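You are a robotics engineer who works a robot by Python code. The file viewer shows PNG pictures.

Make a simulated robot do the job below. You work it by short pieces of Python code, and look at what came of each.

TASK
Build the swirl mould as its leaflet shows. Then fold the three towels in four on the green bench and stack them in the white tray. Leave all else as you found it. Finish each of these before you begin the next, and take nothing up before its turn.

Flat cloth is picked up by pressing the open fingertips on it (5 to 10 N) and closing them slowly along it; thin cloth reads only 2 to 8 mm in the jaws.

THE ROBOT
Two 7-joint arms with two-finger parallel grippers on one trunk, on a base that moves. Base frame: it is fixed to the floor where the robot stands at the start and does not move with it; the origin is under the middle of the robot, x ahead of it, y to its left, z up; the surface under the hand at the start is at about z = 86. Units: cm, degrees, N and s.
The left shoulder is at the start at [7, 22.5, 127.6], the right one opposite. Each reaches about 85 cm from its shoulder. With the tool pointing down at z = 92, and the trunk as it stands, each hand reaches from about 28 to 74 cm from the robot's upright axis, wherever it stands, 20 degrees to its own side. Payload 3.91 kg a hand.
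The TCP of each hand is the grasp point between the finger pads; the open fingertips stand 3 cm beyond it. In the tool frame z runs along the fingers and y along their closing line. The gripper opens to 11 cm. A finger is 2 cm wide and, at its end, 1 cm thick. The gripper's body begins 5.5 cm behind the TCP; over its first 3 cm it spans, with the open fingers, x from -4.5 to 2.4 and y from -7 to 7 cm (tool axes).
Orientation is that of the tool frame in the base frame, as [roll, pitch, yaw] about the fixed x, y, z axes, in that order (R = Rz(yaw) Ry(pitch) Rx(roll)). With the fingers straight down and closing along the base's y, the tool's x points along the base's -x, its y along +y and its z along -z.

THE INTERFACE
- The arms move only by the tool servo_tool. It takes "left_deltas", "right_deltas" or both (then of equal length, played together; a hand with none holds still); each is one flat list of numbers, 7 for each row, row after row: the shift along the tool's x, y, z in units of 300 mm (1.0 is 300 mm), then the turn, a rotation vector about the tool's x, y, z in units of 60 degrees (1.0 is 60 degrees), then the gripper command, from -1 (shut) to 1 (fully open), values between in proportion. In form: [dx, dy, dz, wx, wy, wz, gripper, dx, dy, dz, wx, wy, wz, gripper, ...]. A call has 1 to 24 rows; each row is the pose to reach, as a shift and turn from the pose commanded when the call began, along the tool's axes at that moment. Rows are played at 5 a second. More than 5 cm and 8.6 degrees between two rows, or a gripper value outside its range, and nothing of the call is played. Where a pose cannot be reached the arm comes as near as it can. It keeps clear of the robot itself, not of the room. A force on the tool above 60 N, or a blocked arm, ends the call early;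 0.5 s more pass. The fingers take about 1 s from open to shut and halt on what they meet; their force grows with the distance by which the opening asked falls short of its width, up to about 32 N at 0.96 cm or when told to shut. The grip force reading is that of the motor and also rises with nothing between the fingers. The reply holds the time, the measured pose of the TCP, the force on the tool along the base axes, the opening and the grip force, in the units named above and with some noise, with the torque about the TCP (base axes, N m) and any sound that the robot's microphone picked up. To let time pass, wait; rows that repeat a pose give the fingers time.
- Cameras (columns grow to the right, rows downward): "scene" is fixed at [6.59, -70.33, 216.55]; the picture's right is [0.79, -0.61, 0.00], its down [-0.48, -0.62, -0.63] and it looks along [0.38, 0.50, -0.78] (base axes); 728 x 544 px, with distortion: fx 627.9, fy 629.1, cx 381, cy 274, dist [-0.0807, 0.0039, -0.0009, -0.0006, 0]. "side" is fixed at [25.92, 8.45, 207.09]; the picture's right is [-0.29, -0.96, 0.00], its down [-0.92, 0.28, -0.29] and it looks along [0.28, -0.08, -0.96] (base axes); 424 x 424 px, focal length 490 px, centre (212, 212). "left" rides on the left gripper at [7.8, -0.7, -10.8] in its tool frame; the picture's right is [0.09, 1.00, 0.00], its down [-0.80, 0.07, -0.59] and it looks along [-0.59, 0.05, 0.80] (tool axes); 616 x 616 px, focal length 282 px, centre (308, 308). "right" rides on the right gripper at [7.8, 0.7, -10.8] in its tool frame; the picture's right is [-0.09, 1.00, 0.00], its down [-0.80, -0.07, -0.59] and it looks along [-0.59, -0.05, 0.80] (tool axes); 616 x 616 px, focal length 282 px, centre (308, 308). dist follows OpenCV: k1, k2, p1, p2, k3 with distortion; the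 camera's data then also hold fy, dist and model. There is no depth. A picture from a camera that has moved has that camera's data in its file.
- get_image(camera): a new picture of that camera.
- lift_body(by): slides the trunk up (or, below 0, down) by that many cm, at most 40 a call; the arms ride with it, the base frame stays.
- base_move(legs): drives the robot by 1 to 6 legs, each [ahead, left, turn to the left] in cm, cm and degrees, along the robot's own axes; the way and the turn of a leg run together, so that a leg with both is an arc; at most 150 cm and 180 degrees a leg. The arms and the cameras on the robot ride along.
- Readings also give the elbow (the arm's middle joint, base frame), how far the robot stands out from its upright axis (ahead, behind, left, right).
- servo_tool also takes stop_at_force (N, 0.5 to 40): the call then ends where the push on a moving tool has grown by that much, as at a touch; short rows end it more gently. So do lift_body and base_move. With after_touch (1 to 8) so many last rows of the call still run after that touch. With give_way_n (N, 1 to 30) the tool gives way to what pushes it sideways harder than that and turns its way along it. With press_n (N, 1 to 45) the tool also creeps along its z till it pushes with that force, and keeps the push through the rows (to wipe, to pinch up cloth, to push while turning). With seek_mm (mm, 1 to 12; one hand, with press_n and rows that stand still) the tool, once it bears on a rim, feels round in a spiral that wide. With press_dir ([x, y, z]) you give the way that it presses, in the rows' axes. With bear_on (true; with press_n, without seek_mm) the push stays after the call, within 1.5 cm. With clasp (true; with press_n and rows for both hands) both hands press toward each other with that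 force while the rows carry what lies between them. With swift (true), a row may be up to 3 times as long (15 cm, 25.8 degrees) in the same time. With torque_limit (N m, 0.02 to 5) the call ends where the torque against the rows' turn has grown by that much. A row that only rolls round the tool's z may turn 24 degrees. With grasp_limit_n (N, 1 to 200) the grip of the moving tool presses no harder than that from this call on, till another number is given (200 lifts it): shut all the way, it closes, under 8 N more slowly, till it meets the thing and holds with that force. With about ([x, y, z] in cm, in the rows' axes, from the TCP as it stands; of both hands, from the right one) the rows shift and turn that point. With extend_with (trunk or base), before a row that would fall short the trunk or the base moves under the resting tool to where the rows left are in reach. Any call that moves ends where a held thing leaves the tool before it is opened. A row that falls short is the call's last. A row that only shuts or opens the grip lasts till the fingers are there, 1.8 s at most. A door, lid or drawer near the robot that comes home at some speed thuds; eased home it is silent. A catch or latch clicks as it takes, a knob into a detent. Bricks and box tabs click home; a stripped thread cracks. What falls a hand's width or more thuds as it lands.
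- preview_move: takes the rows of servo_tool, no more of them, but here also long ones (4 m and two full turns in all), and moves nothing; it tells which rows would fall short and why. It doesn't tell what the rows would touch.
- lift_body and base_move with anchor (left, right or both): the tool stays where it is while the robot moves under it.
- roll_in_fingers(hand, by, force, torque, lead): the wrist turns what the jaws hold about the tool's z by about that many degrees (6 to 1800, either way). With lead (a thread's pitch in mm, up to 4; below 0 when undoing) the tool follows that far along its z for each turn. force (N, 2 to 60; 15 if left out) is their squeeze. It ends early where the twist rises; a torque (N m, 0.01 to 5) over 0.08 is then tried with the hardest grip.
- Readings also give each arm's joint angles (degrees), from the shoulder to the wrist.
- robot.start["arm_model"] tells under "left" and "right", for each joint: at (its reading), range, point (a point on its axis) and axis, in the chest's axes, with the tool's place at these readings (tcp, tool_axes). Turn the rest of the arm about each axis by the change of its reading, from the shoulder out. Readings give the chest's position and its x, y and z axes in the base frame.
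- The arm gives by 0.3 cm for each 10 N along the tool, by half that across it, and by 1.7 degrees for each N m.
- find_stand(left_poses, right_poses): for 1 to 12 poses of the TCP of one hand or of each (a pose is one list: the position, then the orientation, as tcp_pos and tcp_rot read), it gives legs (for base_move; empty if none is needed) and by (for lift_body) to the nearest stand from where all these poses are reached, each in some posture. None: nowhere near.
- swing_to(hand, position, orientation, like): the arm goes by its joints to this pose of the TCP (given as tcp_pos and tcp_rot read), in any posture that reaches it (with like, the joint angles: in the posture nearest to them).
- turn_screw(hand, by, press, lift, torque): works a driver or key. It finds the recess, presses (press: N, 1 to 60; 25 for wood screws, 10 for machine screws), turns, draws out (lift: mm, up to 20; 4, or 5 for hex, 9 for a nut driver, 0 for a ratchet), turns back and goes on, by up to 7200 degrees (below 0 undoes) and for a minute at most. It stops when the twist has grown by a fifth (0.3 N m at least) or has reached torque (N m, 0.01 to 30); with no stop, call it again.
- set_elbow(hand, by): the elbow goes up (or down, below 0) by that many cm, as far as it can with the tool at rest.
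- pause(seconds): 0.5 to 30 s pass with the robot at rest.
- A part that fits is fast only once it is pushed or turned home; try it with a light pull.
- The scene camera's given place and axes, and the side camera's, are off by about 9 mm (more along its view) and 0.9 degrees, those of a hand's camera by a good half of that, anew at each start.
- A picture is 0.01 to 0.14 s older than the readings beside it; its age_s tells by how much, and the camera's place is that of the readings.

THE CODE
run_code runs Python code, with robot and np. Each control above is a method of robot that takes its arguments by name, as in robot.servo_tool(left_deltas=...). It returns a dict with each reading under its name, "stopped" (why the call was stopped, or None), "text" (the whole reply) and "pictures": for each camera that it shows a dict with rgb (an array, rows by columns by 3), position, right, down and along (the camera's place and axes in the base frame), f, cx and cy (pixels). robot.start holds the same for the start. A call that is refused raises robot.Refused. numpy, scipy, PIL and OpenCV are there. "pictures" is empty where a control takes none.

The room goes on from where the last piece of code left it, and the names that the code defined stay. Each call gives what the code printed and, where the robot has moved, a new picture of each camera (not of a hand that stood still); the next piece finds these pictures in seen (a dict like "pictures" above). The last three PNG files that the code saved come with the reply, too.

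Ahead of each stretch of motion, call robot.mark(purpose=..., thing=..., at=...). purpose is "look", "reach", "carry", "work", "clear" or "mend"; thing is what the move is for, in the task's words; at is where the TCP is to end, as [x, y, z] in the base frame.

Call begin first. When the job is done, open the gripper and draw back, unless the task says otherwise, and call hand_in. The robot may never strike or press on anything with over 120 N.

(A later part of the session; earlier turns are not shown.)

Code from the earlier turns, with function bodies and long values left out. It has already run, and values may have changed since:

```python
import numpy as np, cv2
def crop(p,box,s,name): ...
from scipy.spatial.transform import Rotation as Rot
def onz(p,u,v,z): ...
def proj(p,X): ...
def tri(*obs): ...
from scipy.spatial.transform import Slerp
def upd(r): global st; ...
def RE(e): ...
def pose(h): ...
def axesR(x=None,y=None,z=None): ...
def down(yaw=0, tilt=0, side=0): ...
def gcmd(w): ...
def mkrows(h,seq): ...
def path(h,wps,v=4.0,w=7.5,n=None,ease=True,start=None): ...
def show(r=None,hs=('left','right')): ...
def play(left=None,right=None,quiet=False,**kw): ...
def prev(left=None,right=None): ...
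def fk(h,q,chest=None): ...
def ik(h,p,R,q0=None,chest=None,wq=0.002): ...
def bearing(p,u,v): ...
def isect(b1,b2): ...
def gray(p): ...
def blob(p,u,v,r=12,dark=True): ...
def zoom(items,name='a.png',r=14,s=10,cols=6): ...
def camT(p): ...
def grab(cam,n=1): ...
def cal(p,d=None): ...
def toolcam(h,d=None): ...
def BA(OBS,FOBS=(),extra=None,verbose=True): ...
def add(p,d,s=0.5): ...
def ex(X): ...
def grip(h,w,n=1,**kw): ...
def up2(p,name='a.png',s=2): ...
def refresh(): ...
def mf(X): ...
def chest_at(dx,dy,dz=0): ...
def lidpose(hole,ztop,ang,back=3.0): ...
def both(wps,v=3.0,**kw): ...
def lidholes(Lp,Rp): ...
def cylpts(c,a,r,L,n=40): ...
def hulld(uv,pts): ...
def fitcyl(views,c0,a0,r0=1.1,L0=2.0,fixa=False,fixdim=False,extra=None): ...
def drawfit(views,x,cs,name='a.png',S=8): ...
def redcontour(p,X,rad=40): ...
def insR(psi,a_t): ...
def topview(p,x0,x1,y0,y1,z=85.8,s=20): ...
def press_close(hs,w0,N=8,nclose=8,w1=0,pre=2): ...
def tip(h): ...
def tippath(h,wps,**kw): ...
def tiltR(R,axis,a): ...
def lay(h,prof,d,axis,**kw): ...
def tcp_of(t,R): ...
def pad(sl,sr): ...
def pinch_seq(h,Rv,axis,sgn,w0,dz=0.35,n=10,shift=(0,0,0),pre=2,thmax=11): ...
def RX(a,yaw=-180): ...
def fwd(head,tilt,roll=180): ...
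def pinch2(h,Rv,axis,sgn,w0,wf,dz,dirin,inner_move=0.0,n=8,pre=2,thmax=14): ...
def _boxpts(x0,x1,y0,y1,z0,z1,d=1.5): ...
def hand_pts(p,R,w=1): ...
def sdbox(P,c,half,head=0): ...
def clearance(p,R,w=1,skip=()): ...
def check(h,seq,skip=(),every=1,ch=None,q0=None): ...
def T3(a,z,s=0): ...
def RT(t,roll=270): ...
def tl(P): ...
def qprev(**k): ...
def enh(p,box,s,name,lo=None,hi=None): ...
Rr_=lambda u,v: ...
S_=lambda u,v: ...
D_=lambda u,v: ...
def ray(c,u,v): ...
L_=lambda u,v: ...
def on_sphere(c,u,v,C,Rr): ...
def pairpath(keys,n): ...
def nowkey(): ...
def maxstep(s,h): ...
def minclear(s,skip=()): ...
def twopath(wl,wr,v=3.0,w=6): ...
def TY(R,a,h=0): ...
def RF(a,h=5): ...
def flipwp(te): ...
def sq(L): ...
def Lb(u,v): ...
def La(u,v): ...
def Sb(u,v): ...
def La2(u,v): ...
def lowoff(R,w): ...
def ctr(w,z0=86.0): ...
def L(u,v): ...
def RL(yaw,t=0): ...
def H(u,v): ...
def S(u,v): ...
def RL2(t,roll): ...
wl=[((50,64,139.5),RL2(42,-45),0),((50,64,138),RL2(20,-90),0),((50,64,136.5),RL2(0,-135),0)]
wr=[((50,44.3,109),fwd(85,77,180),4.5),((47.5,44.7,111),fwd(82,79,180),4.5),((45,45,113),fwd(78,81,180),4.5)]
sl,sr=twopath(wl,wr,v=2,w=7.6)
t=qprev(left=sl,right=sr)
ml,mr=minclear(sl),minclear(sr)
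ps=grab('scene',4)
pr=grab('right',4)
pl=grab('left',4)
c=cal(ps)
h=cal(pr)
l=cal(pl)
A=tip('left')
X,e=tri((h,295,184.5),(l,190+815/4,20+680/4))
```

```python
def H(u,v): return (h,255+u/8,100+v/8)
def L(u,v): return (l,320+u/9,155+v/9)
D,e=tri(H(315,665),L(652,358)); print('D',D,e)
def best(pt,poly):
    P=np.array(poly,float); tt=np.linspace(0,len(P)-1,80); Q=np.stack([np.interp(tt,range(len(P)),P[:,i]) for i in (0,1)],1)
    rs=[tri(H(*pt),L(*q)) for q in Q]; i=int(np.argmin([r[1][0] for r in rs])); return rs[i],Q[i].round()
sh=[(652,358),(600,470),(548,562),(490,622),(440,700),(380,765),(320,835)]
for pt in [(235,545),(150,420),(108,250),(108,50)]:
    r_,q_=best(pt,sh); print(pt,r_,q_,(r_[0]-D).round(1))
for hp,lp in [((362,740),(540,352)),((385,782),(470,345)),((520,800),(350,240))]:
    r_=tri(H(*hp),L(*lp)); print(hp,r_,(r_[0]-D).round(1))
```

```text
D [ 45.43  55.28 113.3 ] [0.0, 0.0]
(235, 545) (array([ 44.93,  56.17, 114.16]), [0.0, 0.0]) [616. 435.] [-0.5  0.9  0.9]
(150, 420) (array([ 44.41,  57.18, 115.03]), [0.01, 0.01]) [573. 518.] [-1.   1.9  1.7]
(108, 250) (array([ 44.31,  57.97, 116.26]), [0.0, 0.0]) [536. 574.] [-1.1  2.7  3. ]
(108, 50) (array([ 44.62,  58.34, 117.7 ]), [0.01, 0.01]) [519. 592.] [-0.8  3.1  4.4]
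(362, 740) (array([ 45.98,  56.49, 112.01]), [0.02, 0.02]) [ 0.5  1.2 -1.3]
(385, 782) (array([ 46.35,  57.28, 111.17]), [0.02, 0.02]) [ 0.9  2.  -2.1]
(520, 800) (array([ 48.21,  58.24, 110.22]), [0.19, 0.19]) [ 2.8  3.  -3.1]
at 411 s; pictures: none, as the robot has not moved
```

```python
xs=np.array([-0.365,0.69,0.62]); zl=np.array([0.27,0.68,-0.68]); zl/=np.linalg.norm(zl); xs-=zl*(xs@zl); xs/=np.linalg.norm(xs)
RD=Rot.from_matrix(np.stack([xs,np.cross(zl,xs),zl],1)); print(RD.as_matrix().round(2),np.degrees((RD.inv()*pose('right')[1]).magnitude()))
Tg=D+2.0*zl+1.3*xs; print(Tg)
Rm=Slerp([0,1],Rot.concatenate([pose('right')[1],RD]))(0.8)
wr=[(Tg-6.5*zl-0.8*xs,Rm,3.2),(Tg-3.0*zl,RD,3.2)]
sr=tippath('right',wr,v=2,w=6)
t=qprev(right=sr+[(tcp_of(Tg,RD),RD,3.2)]); mr=minclear(sr); print(len(sr),maxstep(sr,'right'),t,mr)
q=check('right',sr,every=3)
assert 'every row' in t
play(right=sr)
pr=grab('right',3); pl=grab('left',3)
enh(pr,(220,130,420,350),5,'a.png',lo=10,hi=200); enh(pl,(300,110,500,290),6,'b.png')
```

```text
[[-0.35  0.9   0.27]
 [ 0.73  0.08  0.68]
 [ 0.59  0.44 -0.68]] 47.064475319754095
[ 45.51  57.59 112.7 ]
10 [1.8 5.6] every row is in reach {}
0 [ 44.8  45.4 113.8] [('peg1', np.float64(12.8)), ('mould', np.float64(13.1))] q [  68.   62. -111.  110.    9.   27. -125.] err 0.0 el [ 22.  -0. 138.]
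3 [ 44.1  48.6 116.3] [('peg1', np.float64(19.7)), ('mould', np.float64(20.1))] q [  80.   60. -111.  120.   -6.   10. -130.] err 0.0 el [ 24.   0. 140.]
6 [ 44.   52.4 116.7] [('shelf', np.float64(21.2)), ('mould', np.float64(24.3))] q [  88.   50. -109.  123.  -19.   -6. -128.] err 0.0 el [ 29.   4. 143.]
9 [ 44.7  55.5 114.7] [('shelf', np.float64(20.9)), ('mould', np.float64(25.5))] q [  90.   38. -109.  119.  -25.  -14. -126.] err 0.0 el [ 33.   8. 143.]
right p [43.89, 53.56, 116.82] rot [147.3, -36.2, 115.6] F [-1.5, -1.5, 0.1] T [0.12, -0.29, -0.14] w 3.2 gf 0.1 J [91.6, 38.1, -111.1, 120.2, -23.8, -14.8, -125.1] el [32.7, 8.4, 143.9]
  | right joints allow a turn about the tool's z of: [330.0, -60.0]
at 413 s; pictures: scene, right, side, a.png, b.png
```

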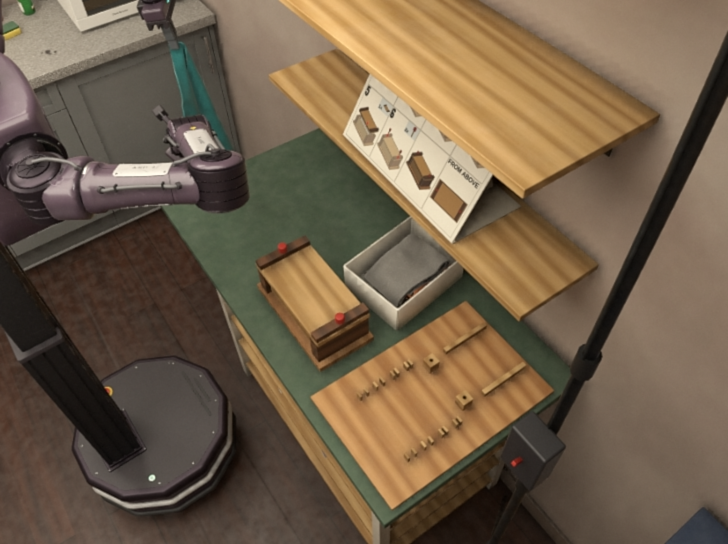

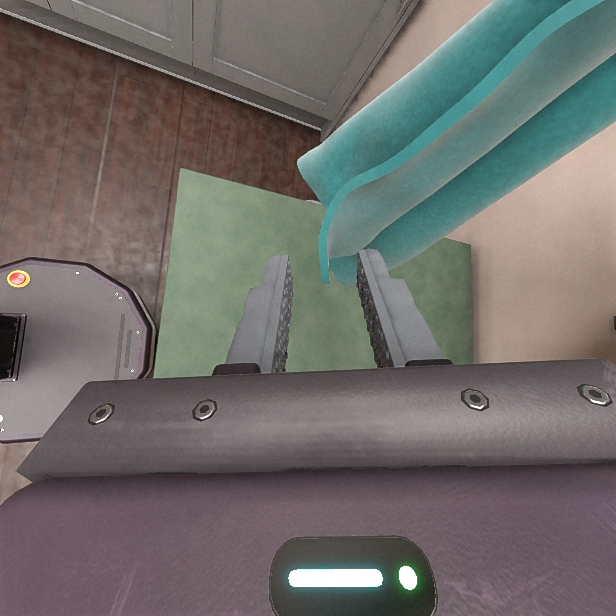

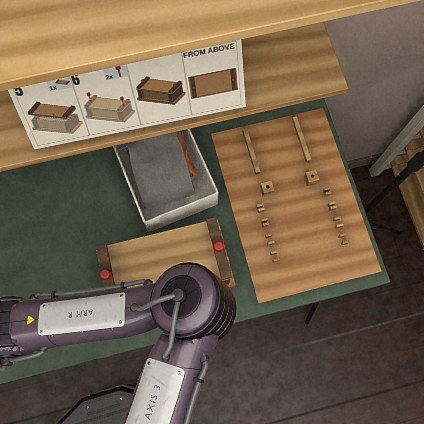

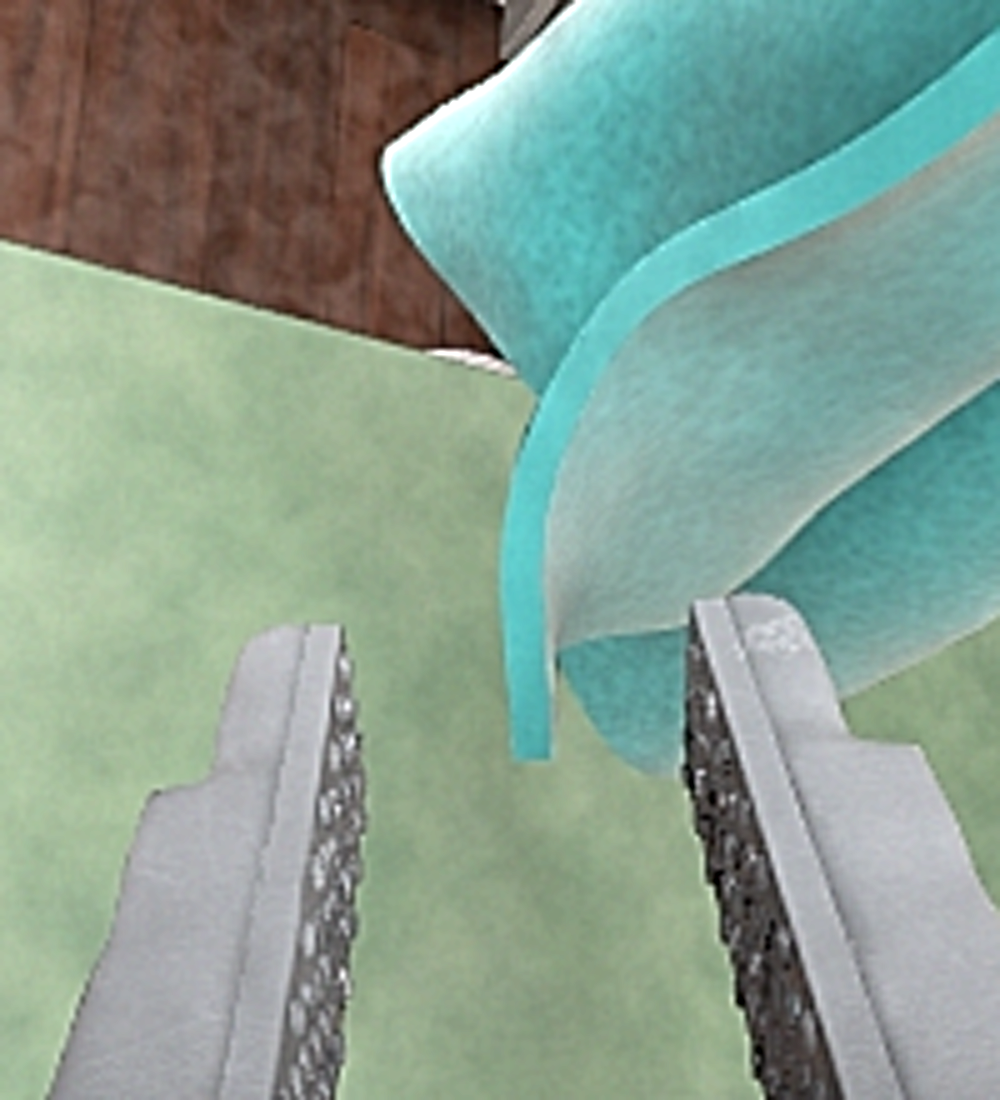

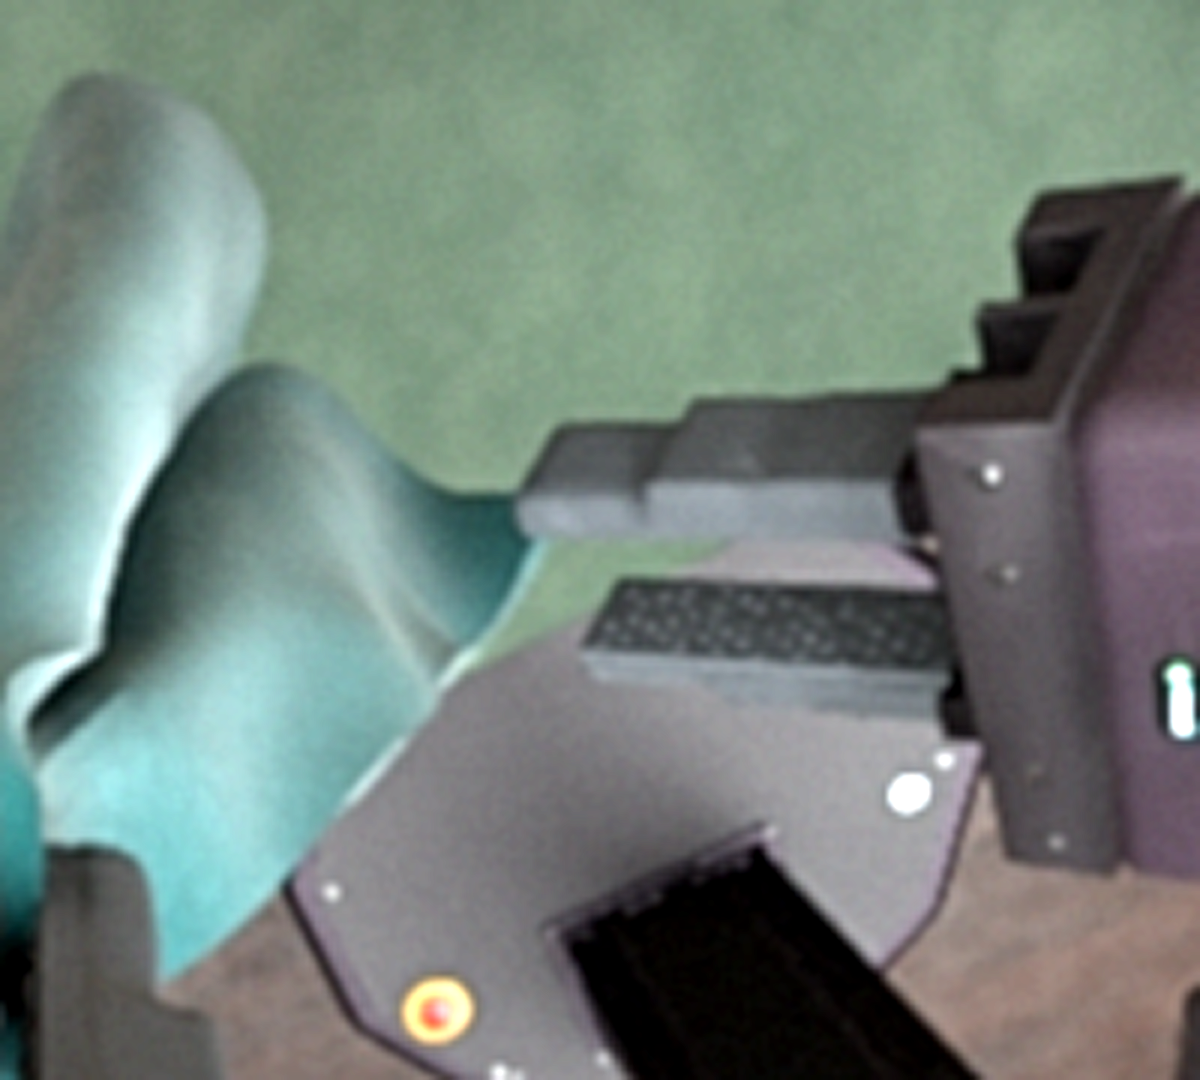

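```python
h2=cal(pr); print(proj(h2,D),(220+532/5,130+758/5))
D2,e=tri(H(315,665),L(652,358),(h2,220+532/5,130+758/5)); print(D2,e)
Tg=D2+2.0*zl+1.3*xs
sr=tippath('right',[(Tg,RD,3.0)],v=1.5,n=3)
sr+= [(sr[-1][0],RD,w) for w in (2.0,1.0,0,0,0,0)]
play(right=sr)
print(tip('right'),np.linalg.norm(tip('right')-tip('left')))
pr=grab('right',3); pl=grab('left',3)
enh(pr,(220,130,420,350),5,'a.png',lo=10,hi=200); enh(pl,(280,110,480,290),6,'b.png')
```

```text
[324.6  281.95] (326.4, 281.6)
[ 45.46  55.29 113.34] [0.04, 0.03, 0.06]
right p [44.72, 55.5, 114.78] rot [147.4, -35.9, 116.1] F [-2.7, -0.4, 0.1] T [0.08, -0.16, -0.26] w 0.27 gf 31.2 J [88.9, 33.2, -111.5, 115.1, -22.2, -15.2, -126.6] el [34.1, 10.6, 142.7]
  | left_mean force: [1.8, 1.56, -0.29]
  | right_mean force: [-2.06, -1.51, 1.12]
  | right joints allow a turn about the tool's z of: [340.0, -60.0]
[ 45.52  57.54 112.73] 25.085587400385815
at 418 s; pictures: scene, right, side, a.png, b.png
```

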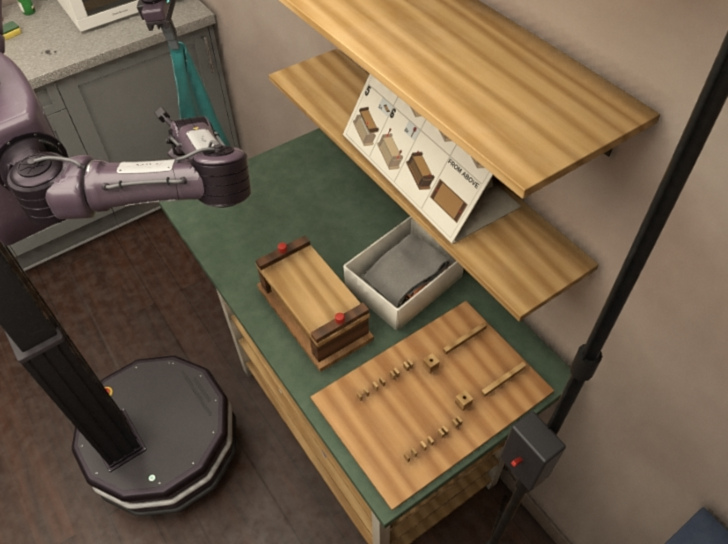

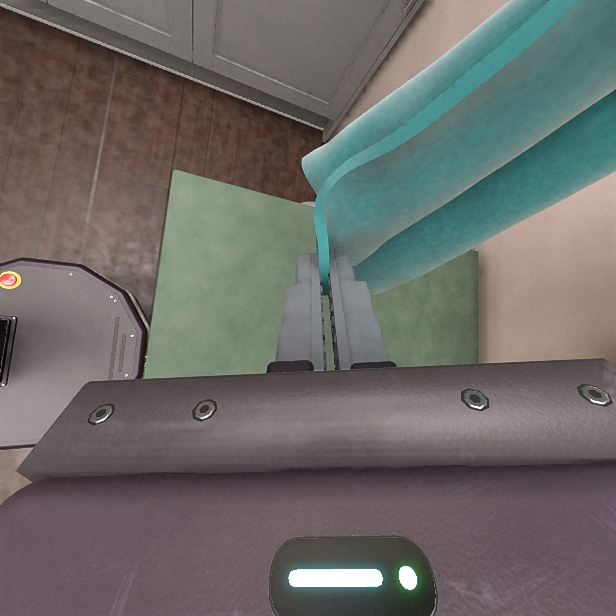

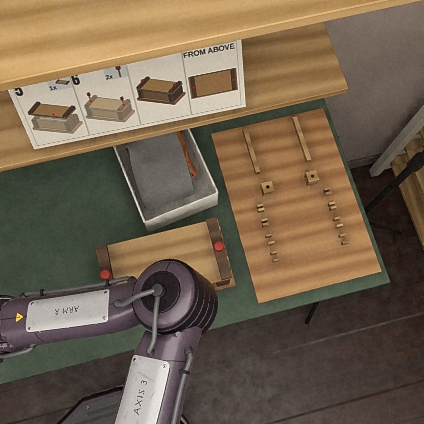

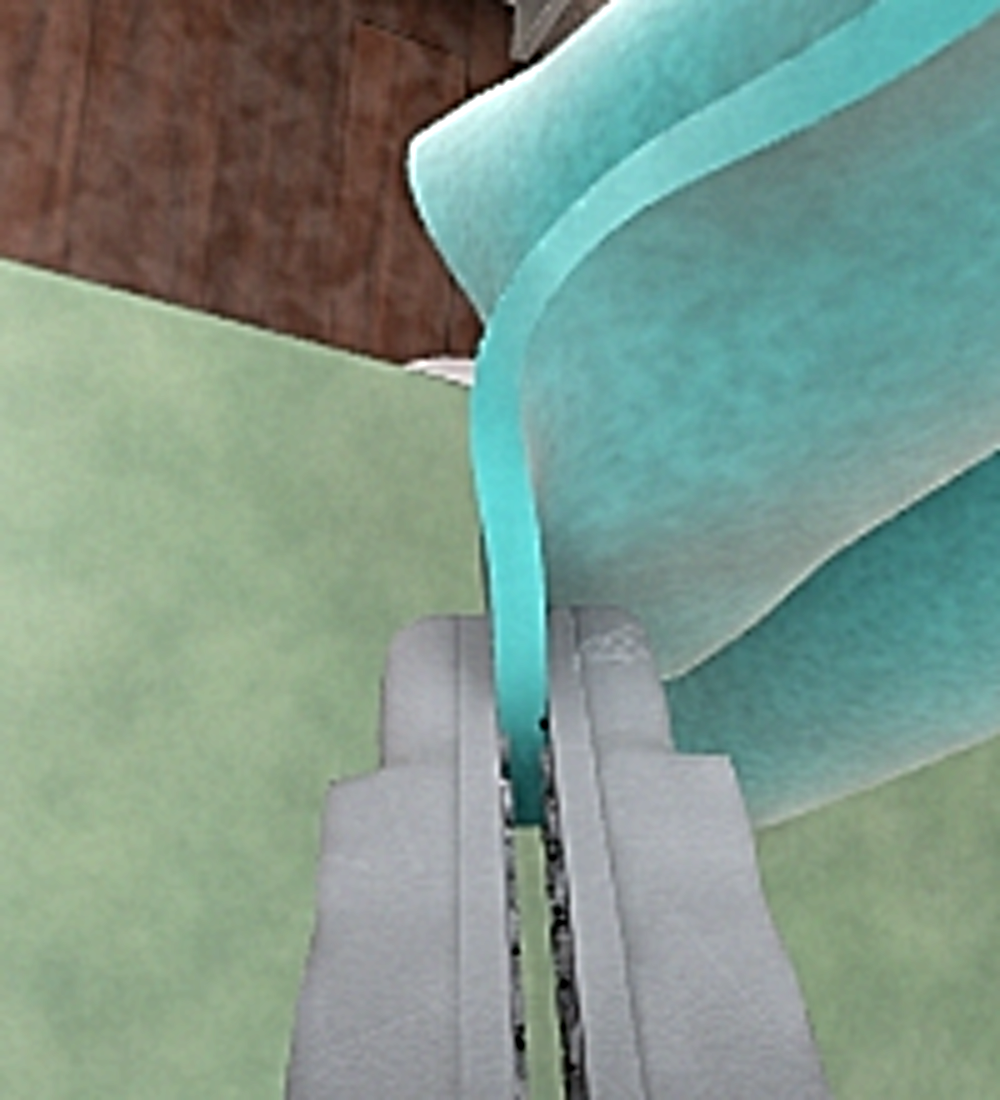

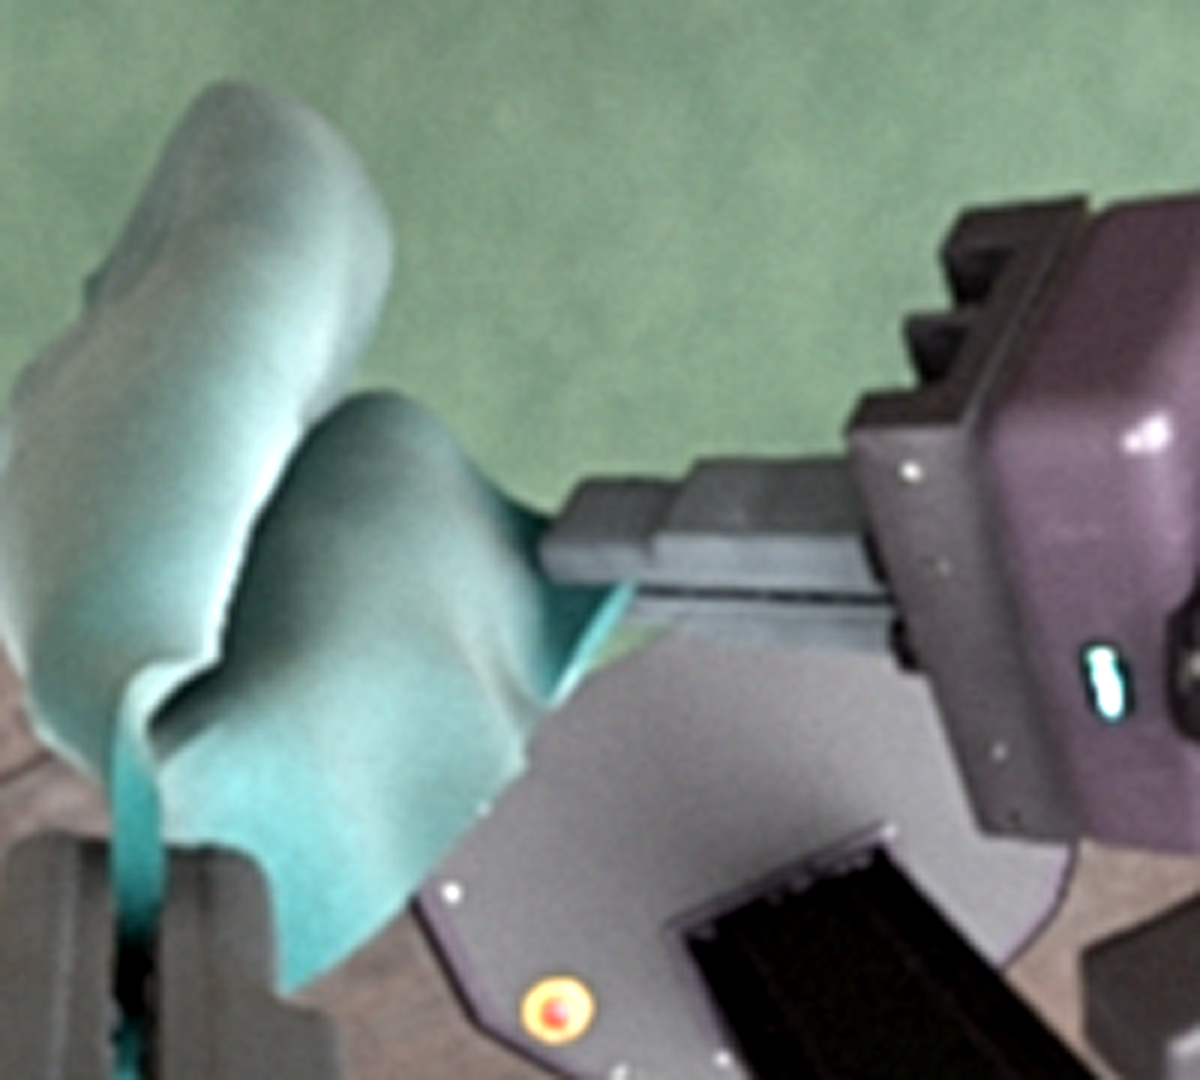

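```python
def RLs(t,roll,f=0): return tiltR(fwd(-90,t,roll),[0,1,0],-f)   # left: fingers toward -y by t; roll 0 = camera under
def RRs(f=0,t=0): return tiltR(fwd(90,t,180),[0,1,0],-f)          # right: camera on +y side, forward tilt f
print(np.degrees((RLs(0,-125,7).inv()*pose('left')[1]).magnitude()))
k0=nowkey(); print(k0[3:6])
Ra=Slerp([0,1],Rot.concatenate([pose('right')[1],RRs(4,6)]))
keys=[k0,(1,np.array([44.5,50.5,116.5]),Ra(0.35),75,-50,24.5,RLs(12,-83,7)),(2,np.array([43,43.5,121.5]),Ra(0.7),86,-24,24.5,RLs(27,-41,5)),(3,np.array([40.5,39,125]),Ra(1),90,0,24.5,RLs(42,0,3))]
sl,sr=pairpath(keys,21)
print(maxstep(sl,'left'),maxstep(sr,'right'),qprev(left=sl,right=sr),minclear(sl),minclear(sr))
ql=check('left',sl,every=5); qr=check('right',sr,every=5)
for nm,(x,z),fl,rl,fr in [('touch',(38.5,121),3,0,2),('mid',(50,111),0,25,10),('far',(62,101),5,40,15),('back',(54,100),5,-20,15),('end',(43,88.5),0,-90,30)]:
    Rl=RLs(42,rl,fl); Rr=RRs(fr,4)
    ql,el,_=ik('left',tcp_of((x,63.5,z),Rl),Rl,ql,chest_at(0,0,0)); qr,er,_=ik('right',tcp_of((x,39,z),Rr),Rr,qr,chest_at(0,0,0))
    print(nm,ql.round(),el,qr.round(),er,Rl.as_matrix()[:,0].round(2),minclear([(tcp_of((x,63.5,z),Rl),Rl,1)]),minclear([(tcp_of((x,39,z),Rr),Rr,1)]))
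```

```text
0.10066147608701859
(np.float64(55.83759714199791), np.float64(-71.57937910438694), np.float64(25.085587400385815))
[1.3 6.9] [1.4 2.3] every row is in reach {'upshelf': 5.0} {}
0 [ 50.   64.2 136.5] [('upshelf', np.float64(5.2)), ('shelf', np.float64(26.1))] q [ 148.   29. -128.  102.  -72.   41.  -57.] err 0.0 el [ 24.  84. 166.]
5 [ 49.   65.5 135.6] [('upshelf', np.float64(6.4)), ('shelf', np.float64(26.8))] q [ 145.   42. -124.  106.  -72.   39.  -27.] err 0.0 el [ 23.  90. 162.]
10 [ 46.2  66.1 133.4] [('upshelf', np.float64(14.2)), ('shelf', np.float64(27.6))] q [ 142.   56. -121.  113.  -70.   38.    3.] err 0.0 el [ 21.  95. 157.]
15 [ 43.   65.2 129.2] [('upshelf', np.float64(19.6)), ('shelf', np.float64(28.1))] q [ 135.   70. -120.  122.  -62.   36.   34.] err 0.0 el [ 18.  98. 152.]
20 [ 40.5  63.5 125. ] [('upshelf', np.float64(24.1)), ('shelf', np.float64(27.3))] q [ 128.   80. -123.  127.  -53.   32.   58.] err 0.0 el [ 15. 100. 147.]
0 [ 45.5  56.9 113. ] [('shelf', np.float64(20.1)), ('mould', np.float64(25.5))] q [  90.   34. -111.  115.  -24.  -14. -125.] err 0.0 el [ 34.  10. 143.]
5 [ 44.7  51.6 115.9] [('shelf', np.float64(20.8)), ('upshelf', np.float64(22.3))] q [  99.   37. -109.  120.  -41.   -9. -112.] err 0.0 el [ 33.   9. 147.]
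10 [ 43.7  46.  119.6] [('upshelf', np.float64(19.3)), ('shelf', np.float64(22.4))] q [ 109.   40. -106.  123.  -56.    2. -102.] err 0.0 el [ 31.   8. 151.]
15 [ 42.2  41.6 123. ] [('upshelf', np.float64(17.9)), ('leaflet', np.float64(23.9))] q [ 117.   40. -104.  124.  -68.   13.  -97.] err 0.0 el [ 30.   8. 154.]
20 [ 40.5  39.  125. ] [('upshelf', np.float64(17.6)), ('leaflet', np.float64(25.0))] q [ 121.   39. -103.  124.  -75.   20.  -94.] err 0.0 el [ 29.   8. 156.]
touch [ 124.   83. -127.  130.  -51.   26.   54.] 0.0 [ 117.   37. -106.  126.  -74.   16.  -91.] 0.0 [ 0.04  0.74 -0.67] {} {}
mid [ 100.   58. -123.   99.  -35.   32.   74.] 0.0 [ 106.   29. -117.  105.  -61.   -0. -106.] 0.0 [-0.42  0.67 -0.61] {} {}
far [  80.   35. -118.   58.  -26.   42.   81.] 0.0 [  92.   16. -125.   72.  -46.    1. -120.] 0.0 [-0.6   0.57 -0.57] {} {}
back [  90.   44. -135.   82.  -10.   33.   30.] 0.0 [  93.   23. -125.   92.  -46.  -10. -113.] 0.0 [ 0.4  0.7 -0.6] {} {}
end [  77.   40. -146.   82.    7.   26.  -37.] 0.0 [  78.   18. -142.  101.  -21.  -47. -112.] 0.0 [1. 0. 0.] {'bench': 1.5} {'bench': 1.7}
at 418 s; pictures: scene, side
```

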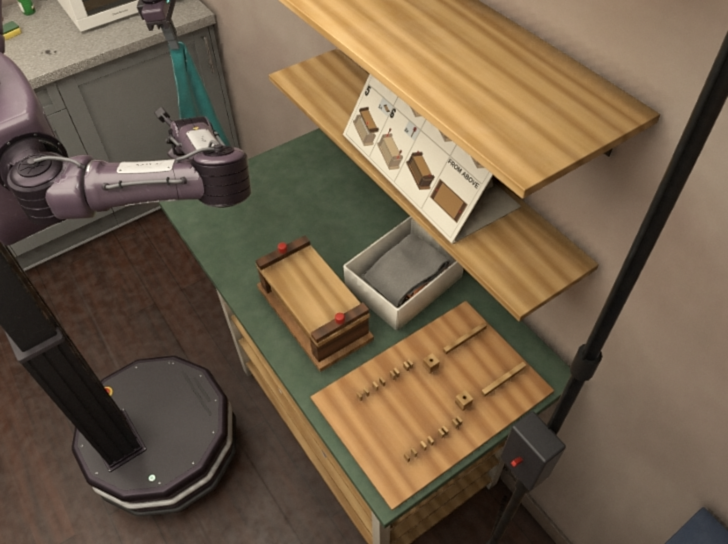

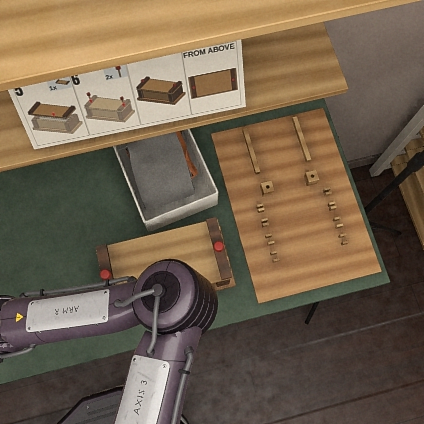

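```python
keys[-1]=(3,np.array([39.5,39,125]),Ra(1),90,0,24.7,RLs(44,0,3))
sl,sr=pairpath(keys,21)
t=qprev(left=sl,right=sr); print(t); assert 'every row' in t
robot.mark(purpose='work',thing='teal towel',at=[39.3,38.7,128])
play(left=sl,right=sr)
ps=grab('scene',2); pr=grab('right',2); pl=grab('left',2)
enh(ps,(90,50,290,280),5,'a.png',lo=15,hi=150); up2(pr,'b.png'); up2(pl,'c.png')
```

```text
every row is in reach
left p [39.39, 65.76, 127.15] rot [176.2, 43.9, 87.2] F [-0.4, 0.4, 2.8] T [0.25, -0.11, 0.14] w 0.26 gf 31.7 J [128.3, 83.9, -123.5, 129.4, -53.7, 32.7, 56.4] el [13.0, 100.2, 146.1]
right p [39.23, 38.75, 127.94] rot [176.0, -6.1, 90.2] F [-0.7, -0.3, -1.0] T [0.17, 0.04, -0.3] w 0.27 gf 31.5 J [126.0, 38.6, -106.8, 127.2, -71.3, 21.9, -90.3] el [28.2, 8.3, 158.0]
  | left joints allow a turn about the tool's z of: [230.0, -110.0]
  | right joints allow a turn about the tool's z of: [260.0, -80.0]
at 423 s; pictures: scene, right, left, side, a.png, b.png, c.png
```

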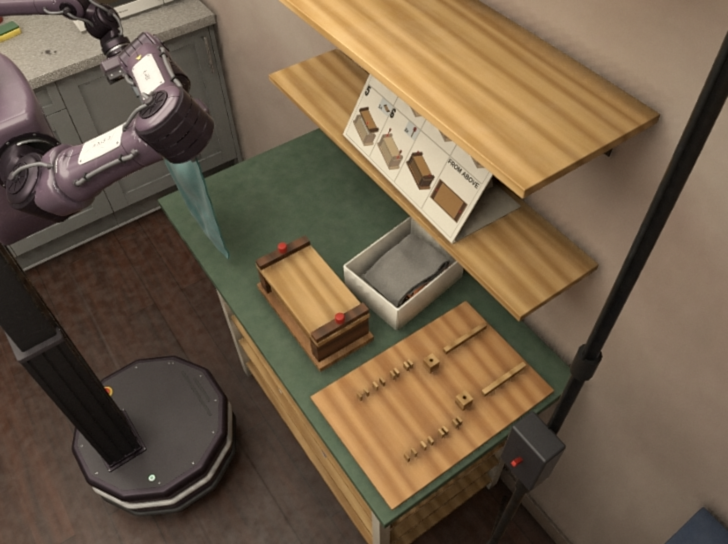

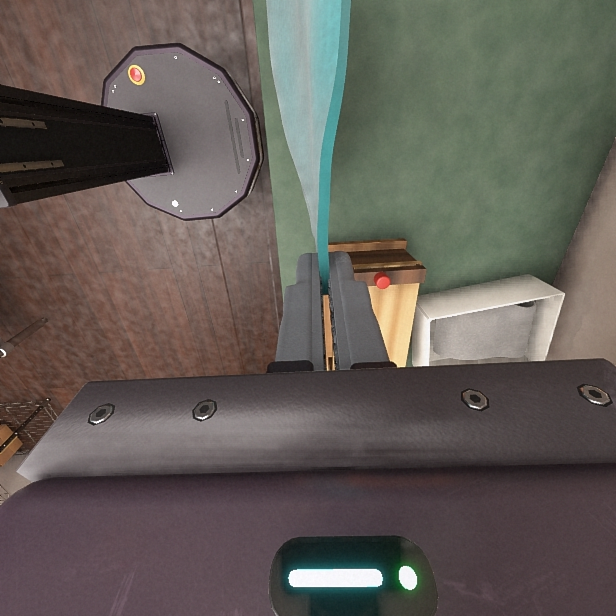

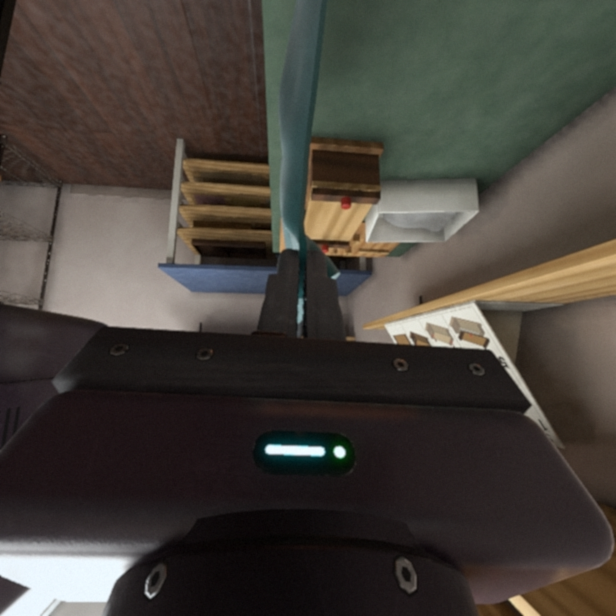

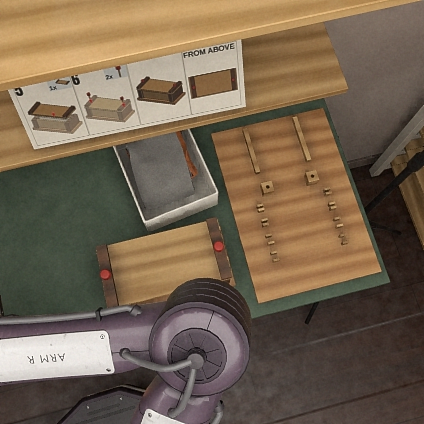

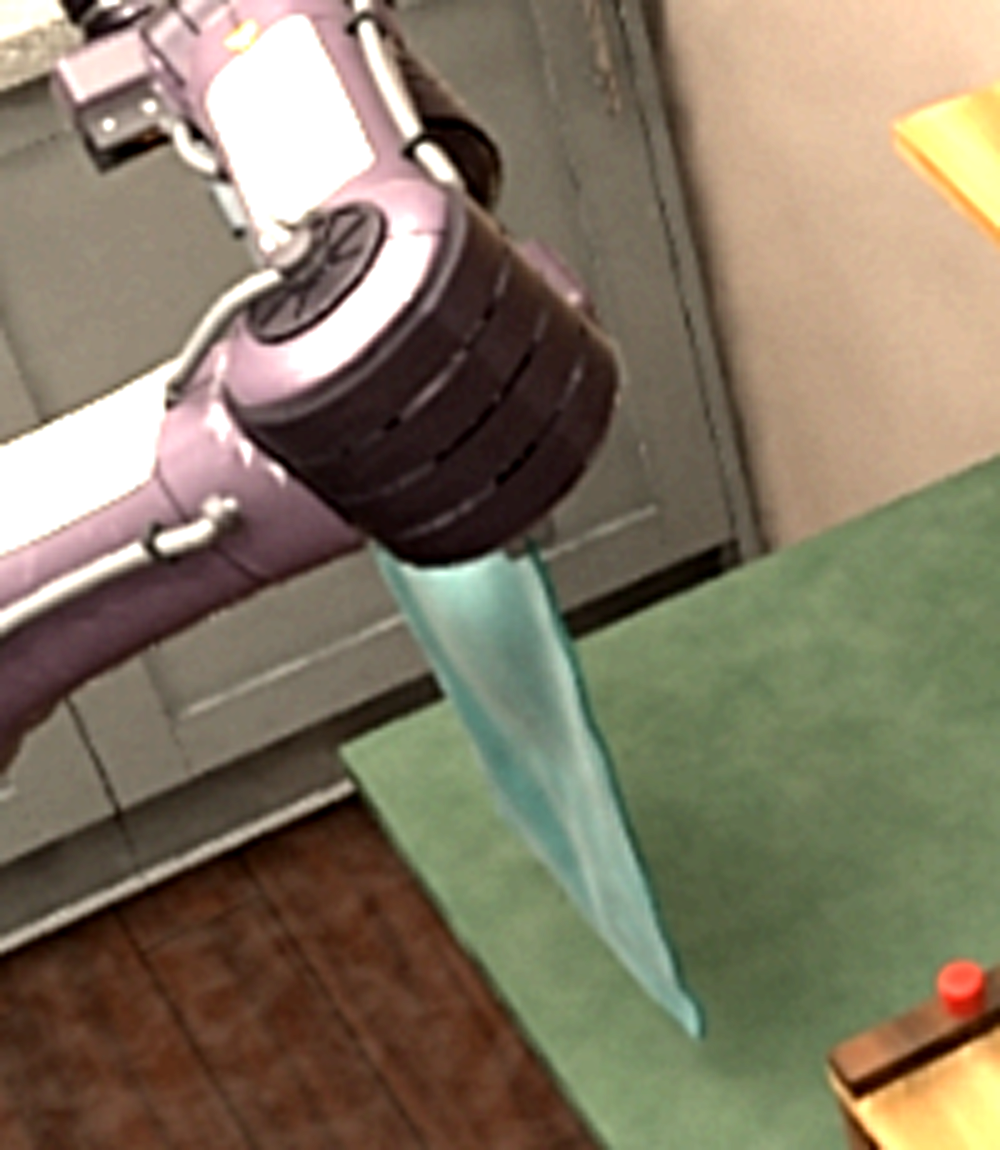

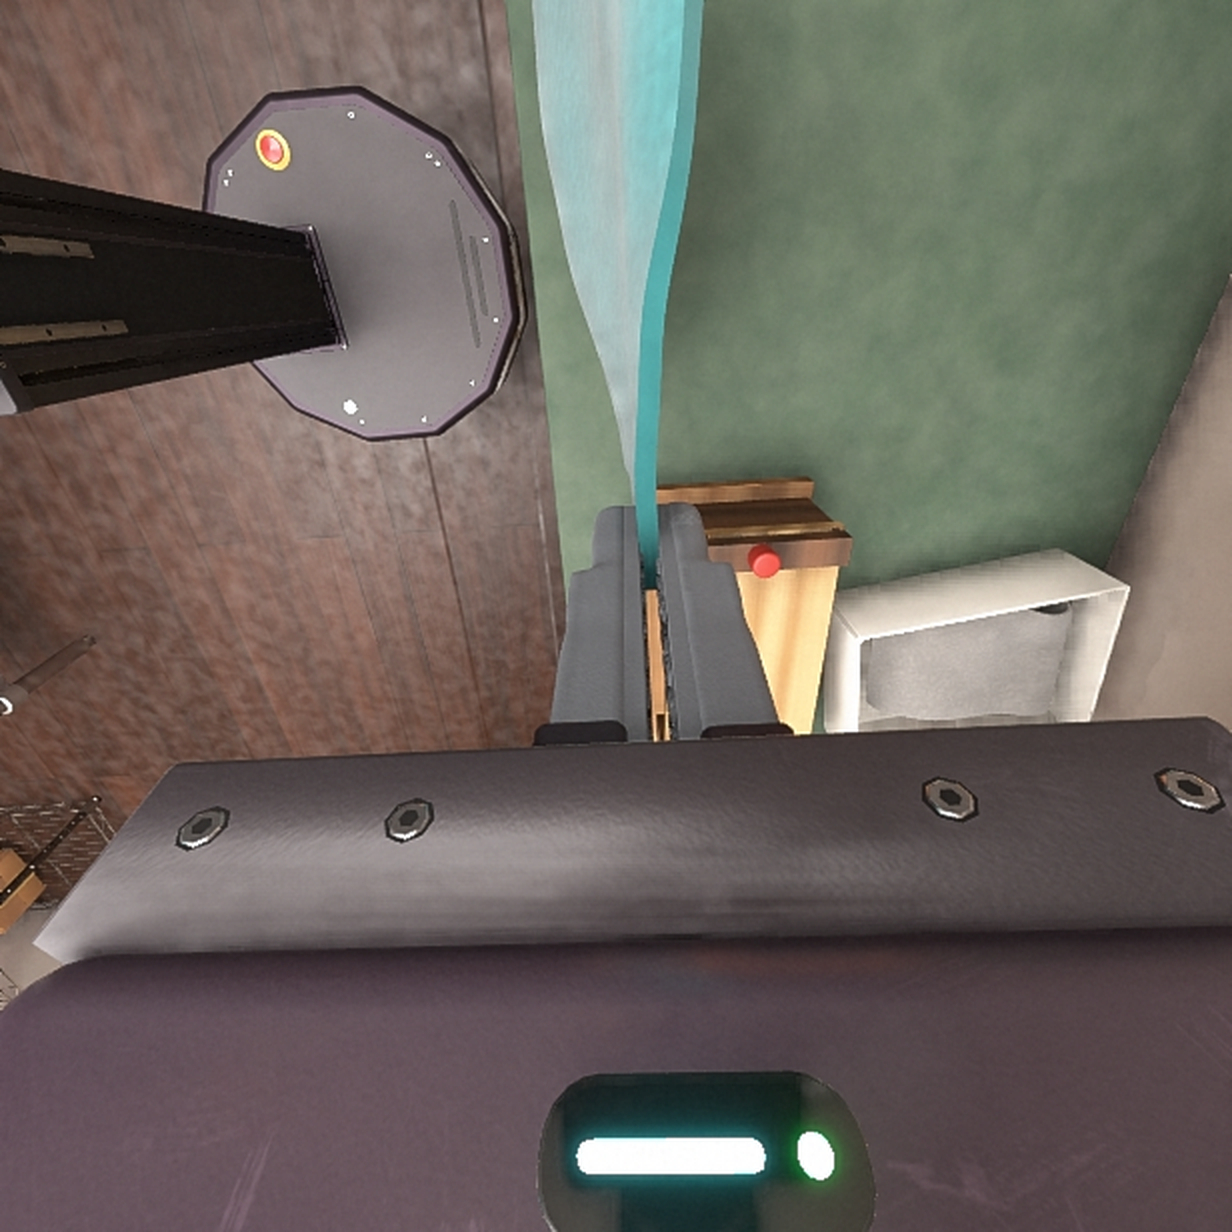

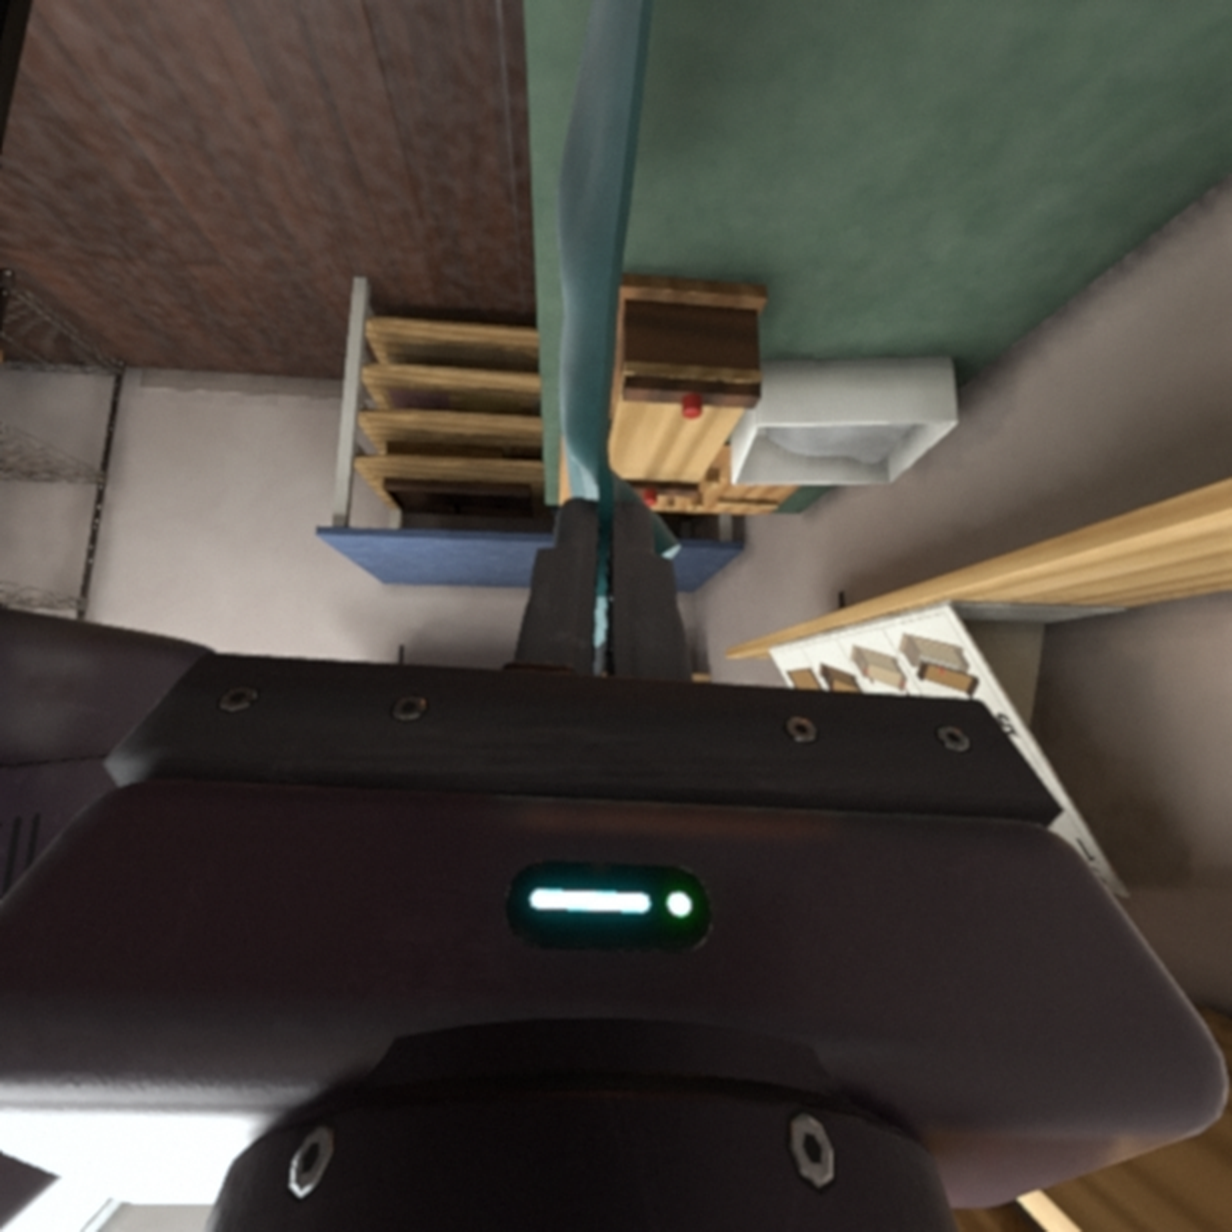

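```python
ps=grab('scene',5); enh(ps,(160,150,250,275),9,'a.png',lo=15,hi=150)
c=cal(ps)
def ony(p,u,v,y):
    o,d=ray(p,u,v); return o+d*(y-o[1])/d[1]
print([ony(c,230,257,y).round(1) for y in (36.5,37.5,38.5)]); print([ony(c,189.4,212.4,y).round(1) for y in (64,65,66)])
print(tip('left'),tip('right'))
```

```text
[array([40. , 36.5, 92.6]), array([40.3, 37.5, 91.4]), array([40.6, 38.5, 90.2])]
[array([40.6, 64. , 86.5]), array([40.8, 65. , 85.5]), array([41.1, 66. , 84.5])]
[ 39.49  63.68 124.99] [ 39.44  39.07 124.96]
at 426 s; pictures: a.png
```

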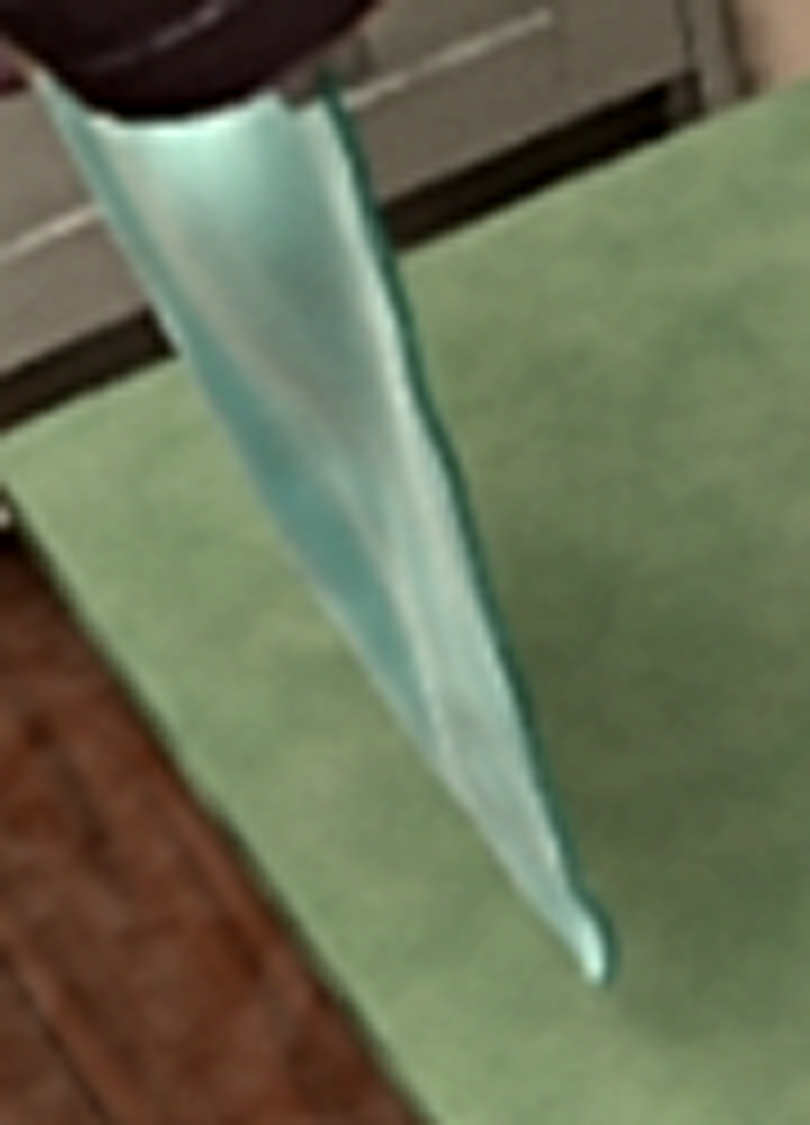

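```python
pts=[(40.3,121.5,24.8,3,0,4),(43.3,117,25.0,3,5,4),(50,110.3,25.2,3,12,6),(57,104,25.4,3,15,8),(62,100,25.5,3,15,10)]
wl=[((x,39+L_,z),RLs(44,rl,fl),0) for x,z,L_,fl,rl,fr in pts]
wr=[((x,39,z),RRs(fr,6),0) for x,z,L_,fl,rl,fr in pts]
sl,sr=twopath(wl,wr,v=2.3,w=5)
t=qprev(left=sl,right=sr); ml,mr=minclear(sl),minclear(sr); print(len(sl),t,ml,mr)
assert 'every row' in t and min(list(ml.values())+list(mr.values()),default=5)>2.5
robot.mark(purpose='work',thing='teal towel',at=[61.5,38.7,103])
play(left=sl,right=sr)
ps=grab('scene',3); pr=grab('right',3); pl=grab('left',3); pd=grab('side',3)
enh(ps,(150,100,330,280),6,'a.png',lo=15,hi=150); up2(pr,'b.png'); up2(pl,'c.png')
```

```text
17 every row is in reach {} {'shelf': 5.0}
left p [61.94, 66.48, 102.19] rot [-169.9, 43.6, 107.8] F [-0.7, -2.2, 4.0] T [0.32, 0.01, 0.16] w 0.26 gf 31.8 J [79.2, 35.0, -120.1, 55.7, -22.3, 47.2, 57.8] el [33.4, 86.2, 138.2]
right p [61.56, 38.58, 102.97] rot [169.9, -6.1, 91.2] F [-1.8, 0.7, 0.8] T [0.09, -0.01, 0.06] w 0.27 gf 32.0 J [91.9, 14.6, -126.5, 68.3, -45.6, 8.9, -121.4] el [37.5, 19.4, 143.7]
  | left joints allow a turn about the tool's z of: [260.0, -180.0]
  | right joints allow a turn about the tool's z of: [360.0, -60.0]
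at 430 s; pictures: scene, right, left, side, a.png, b.png, c.png
```

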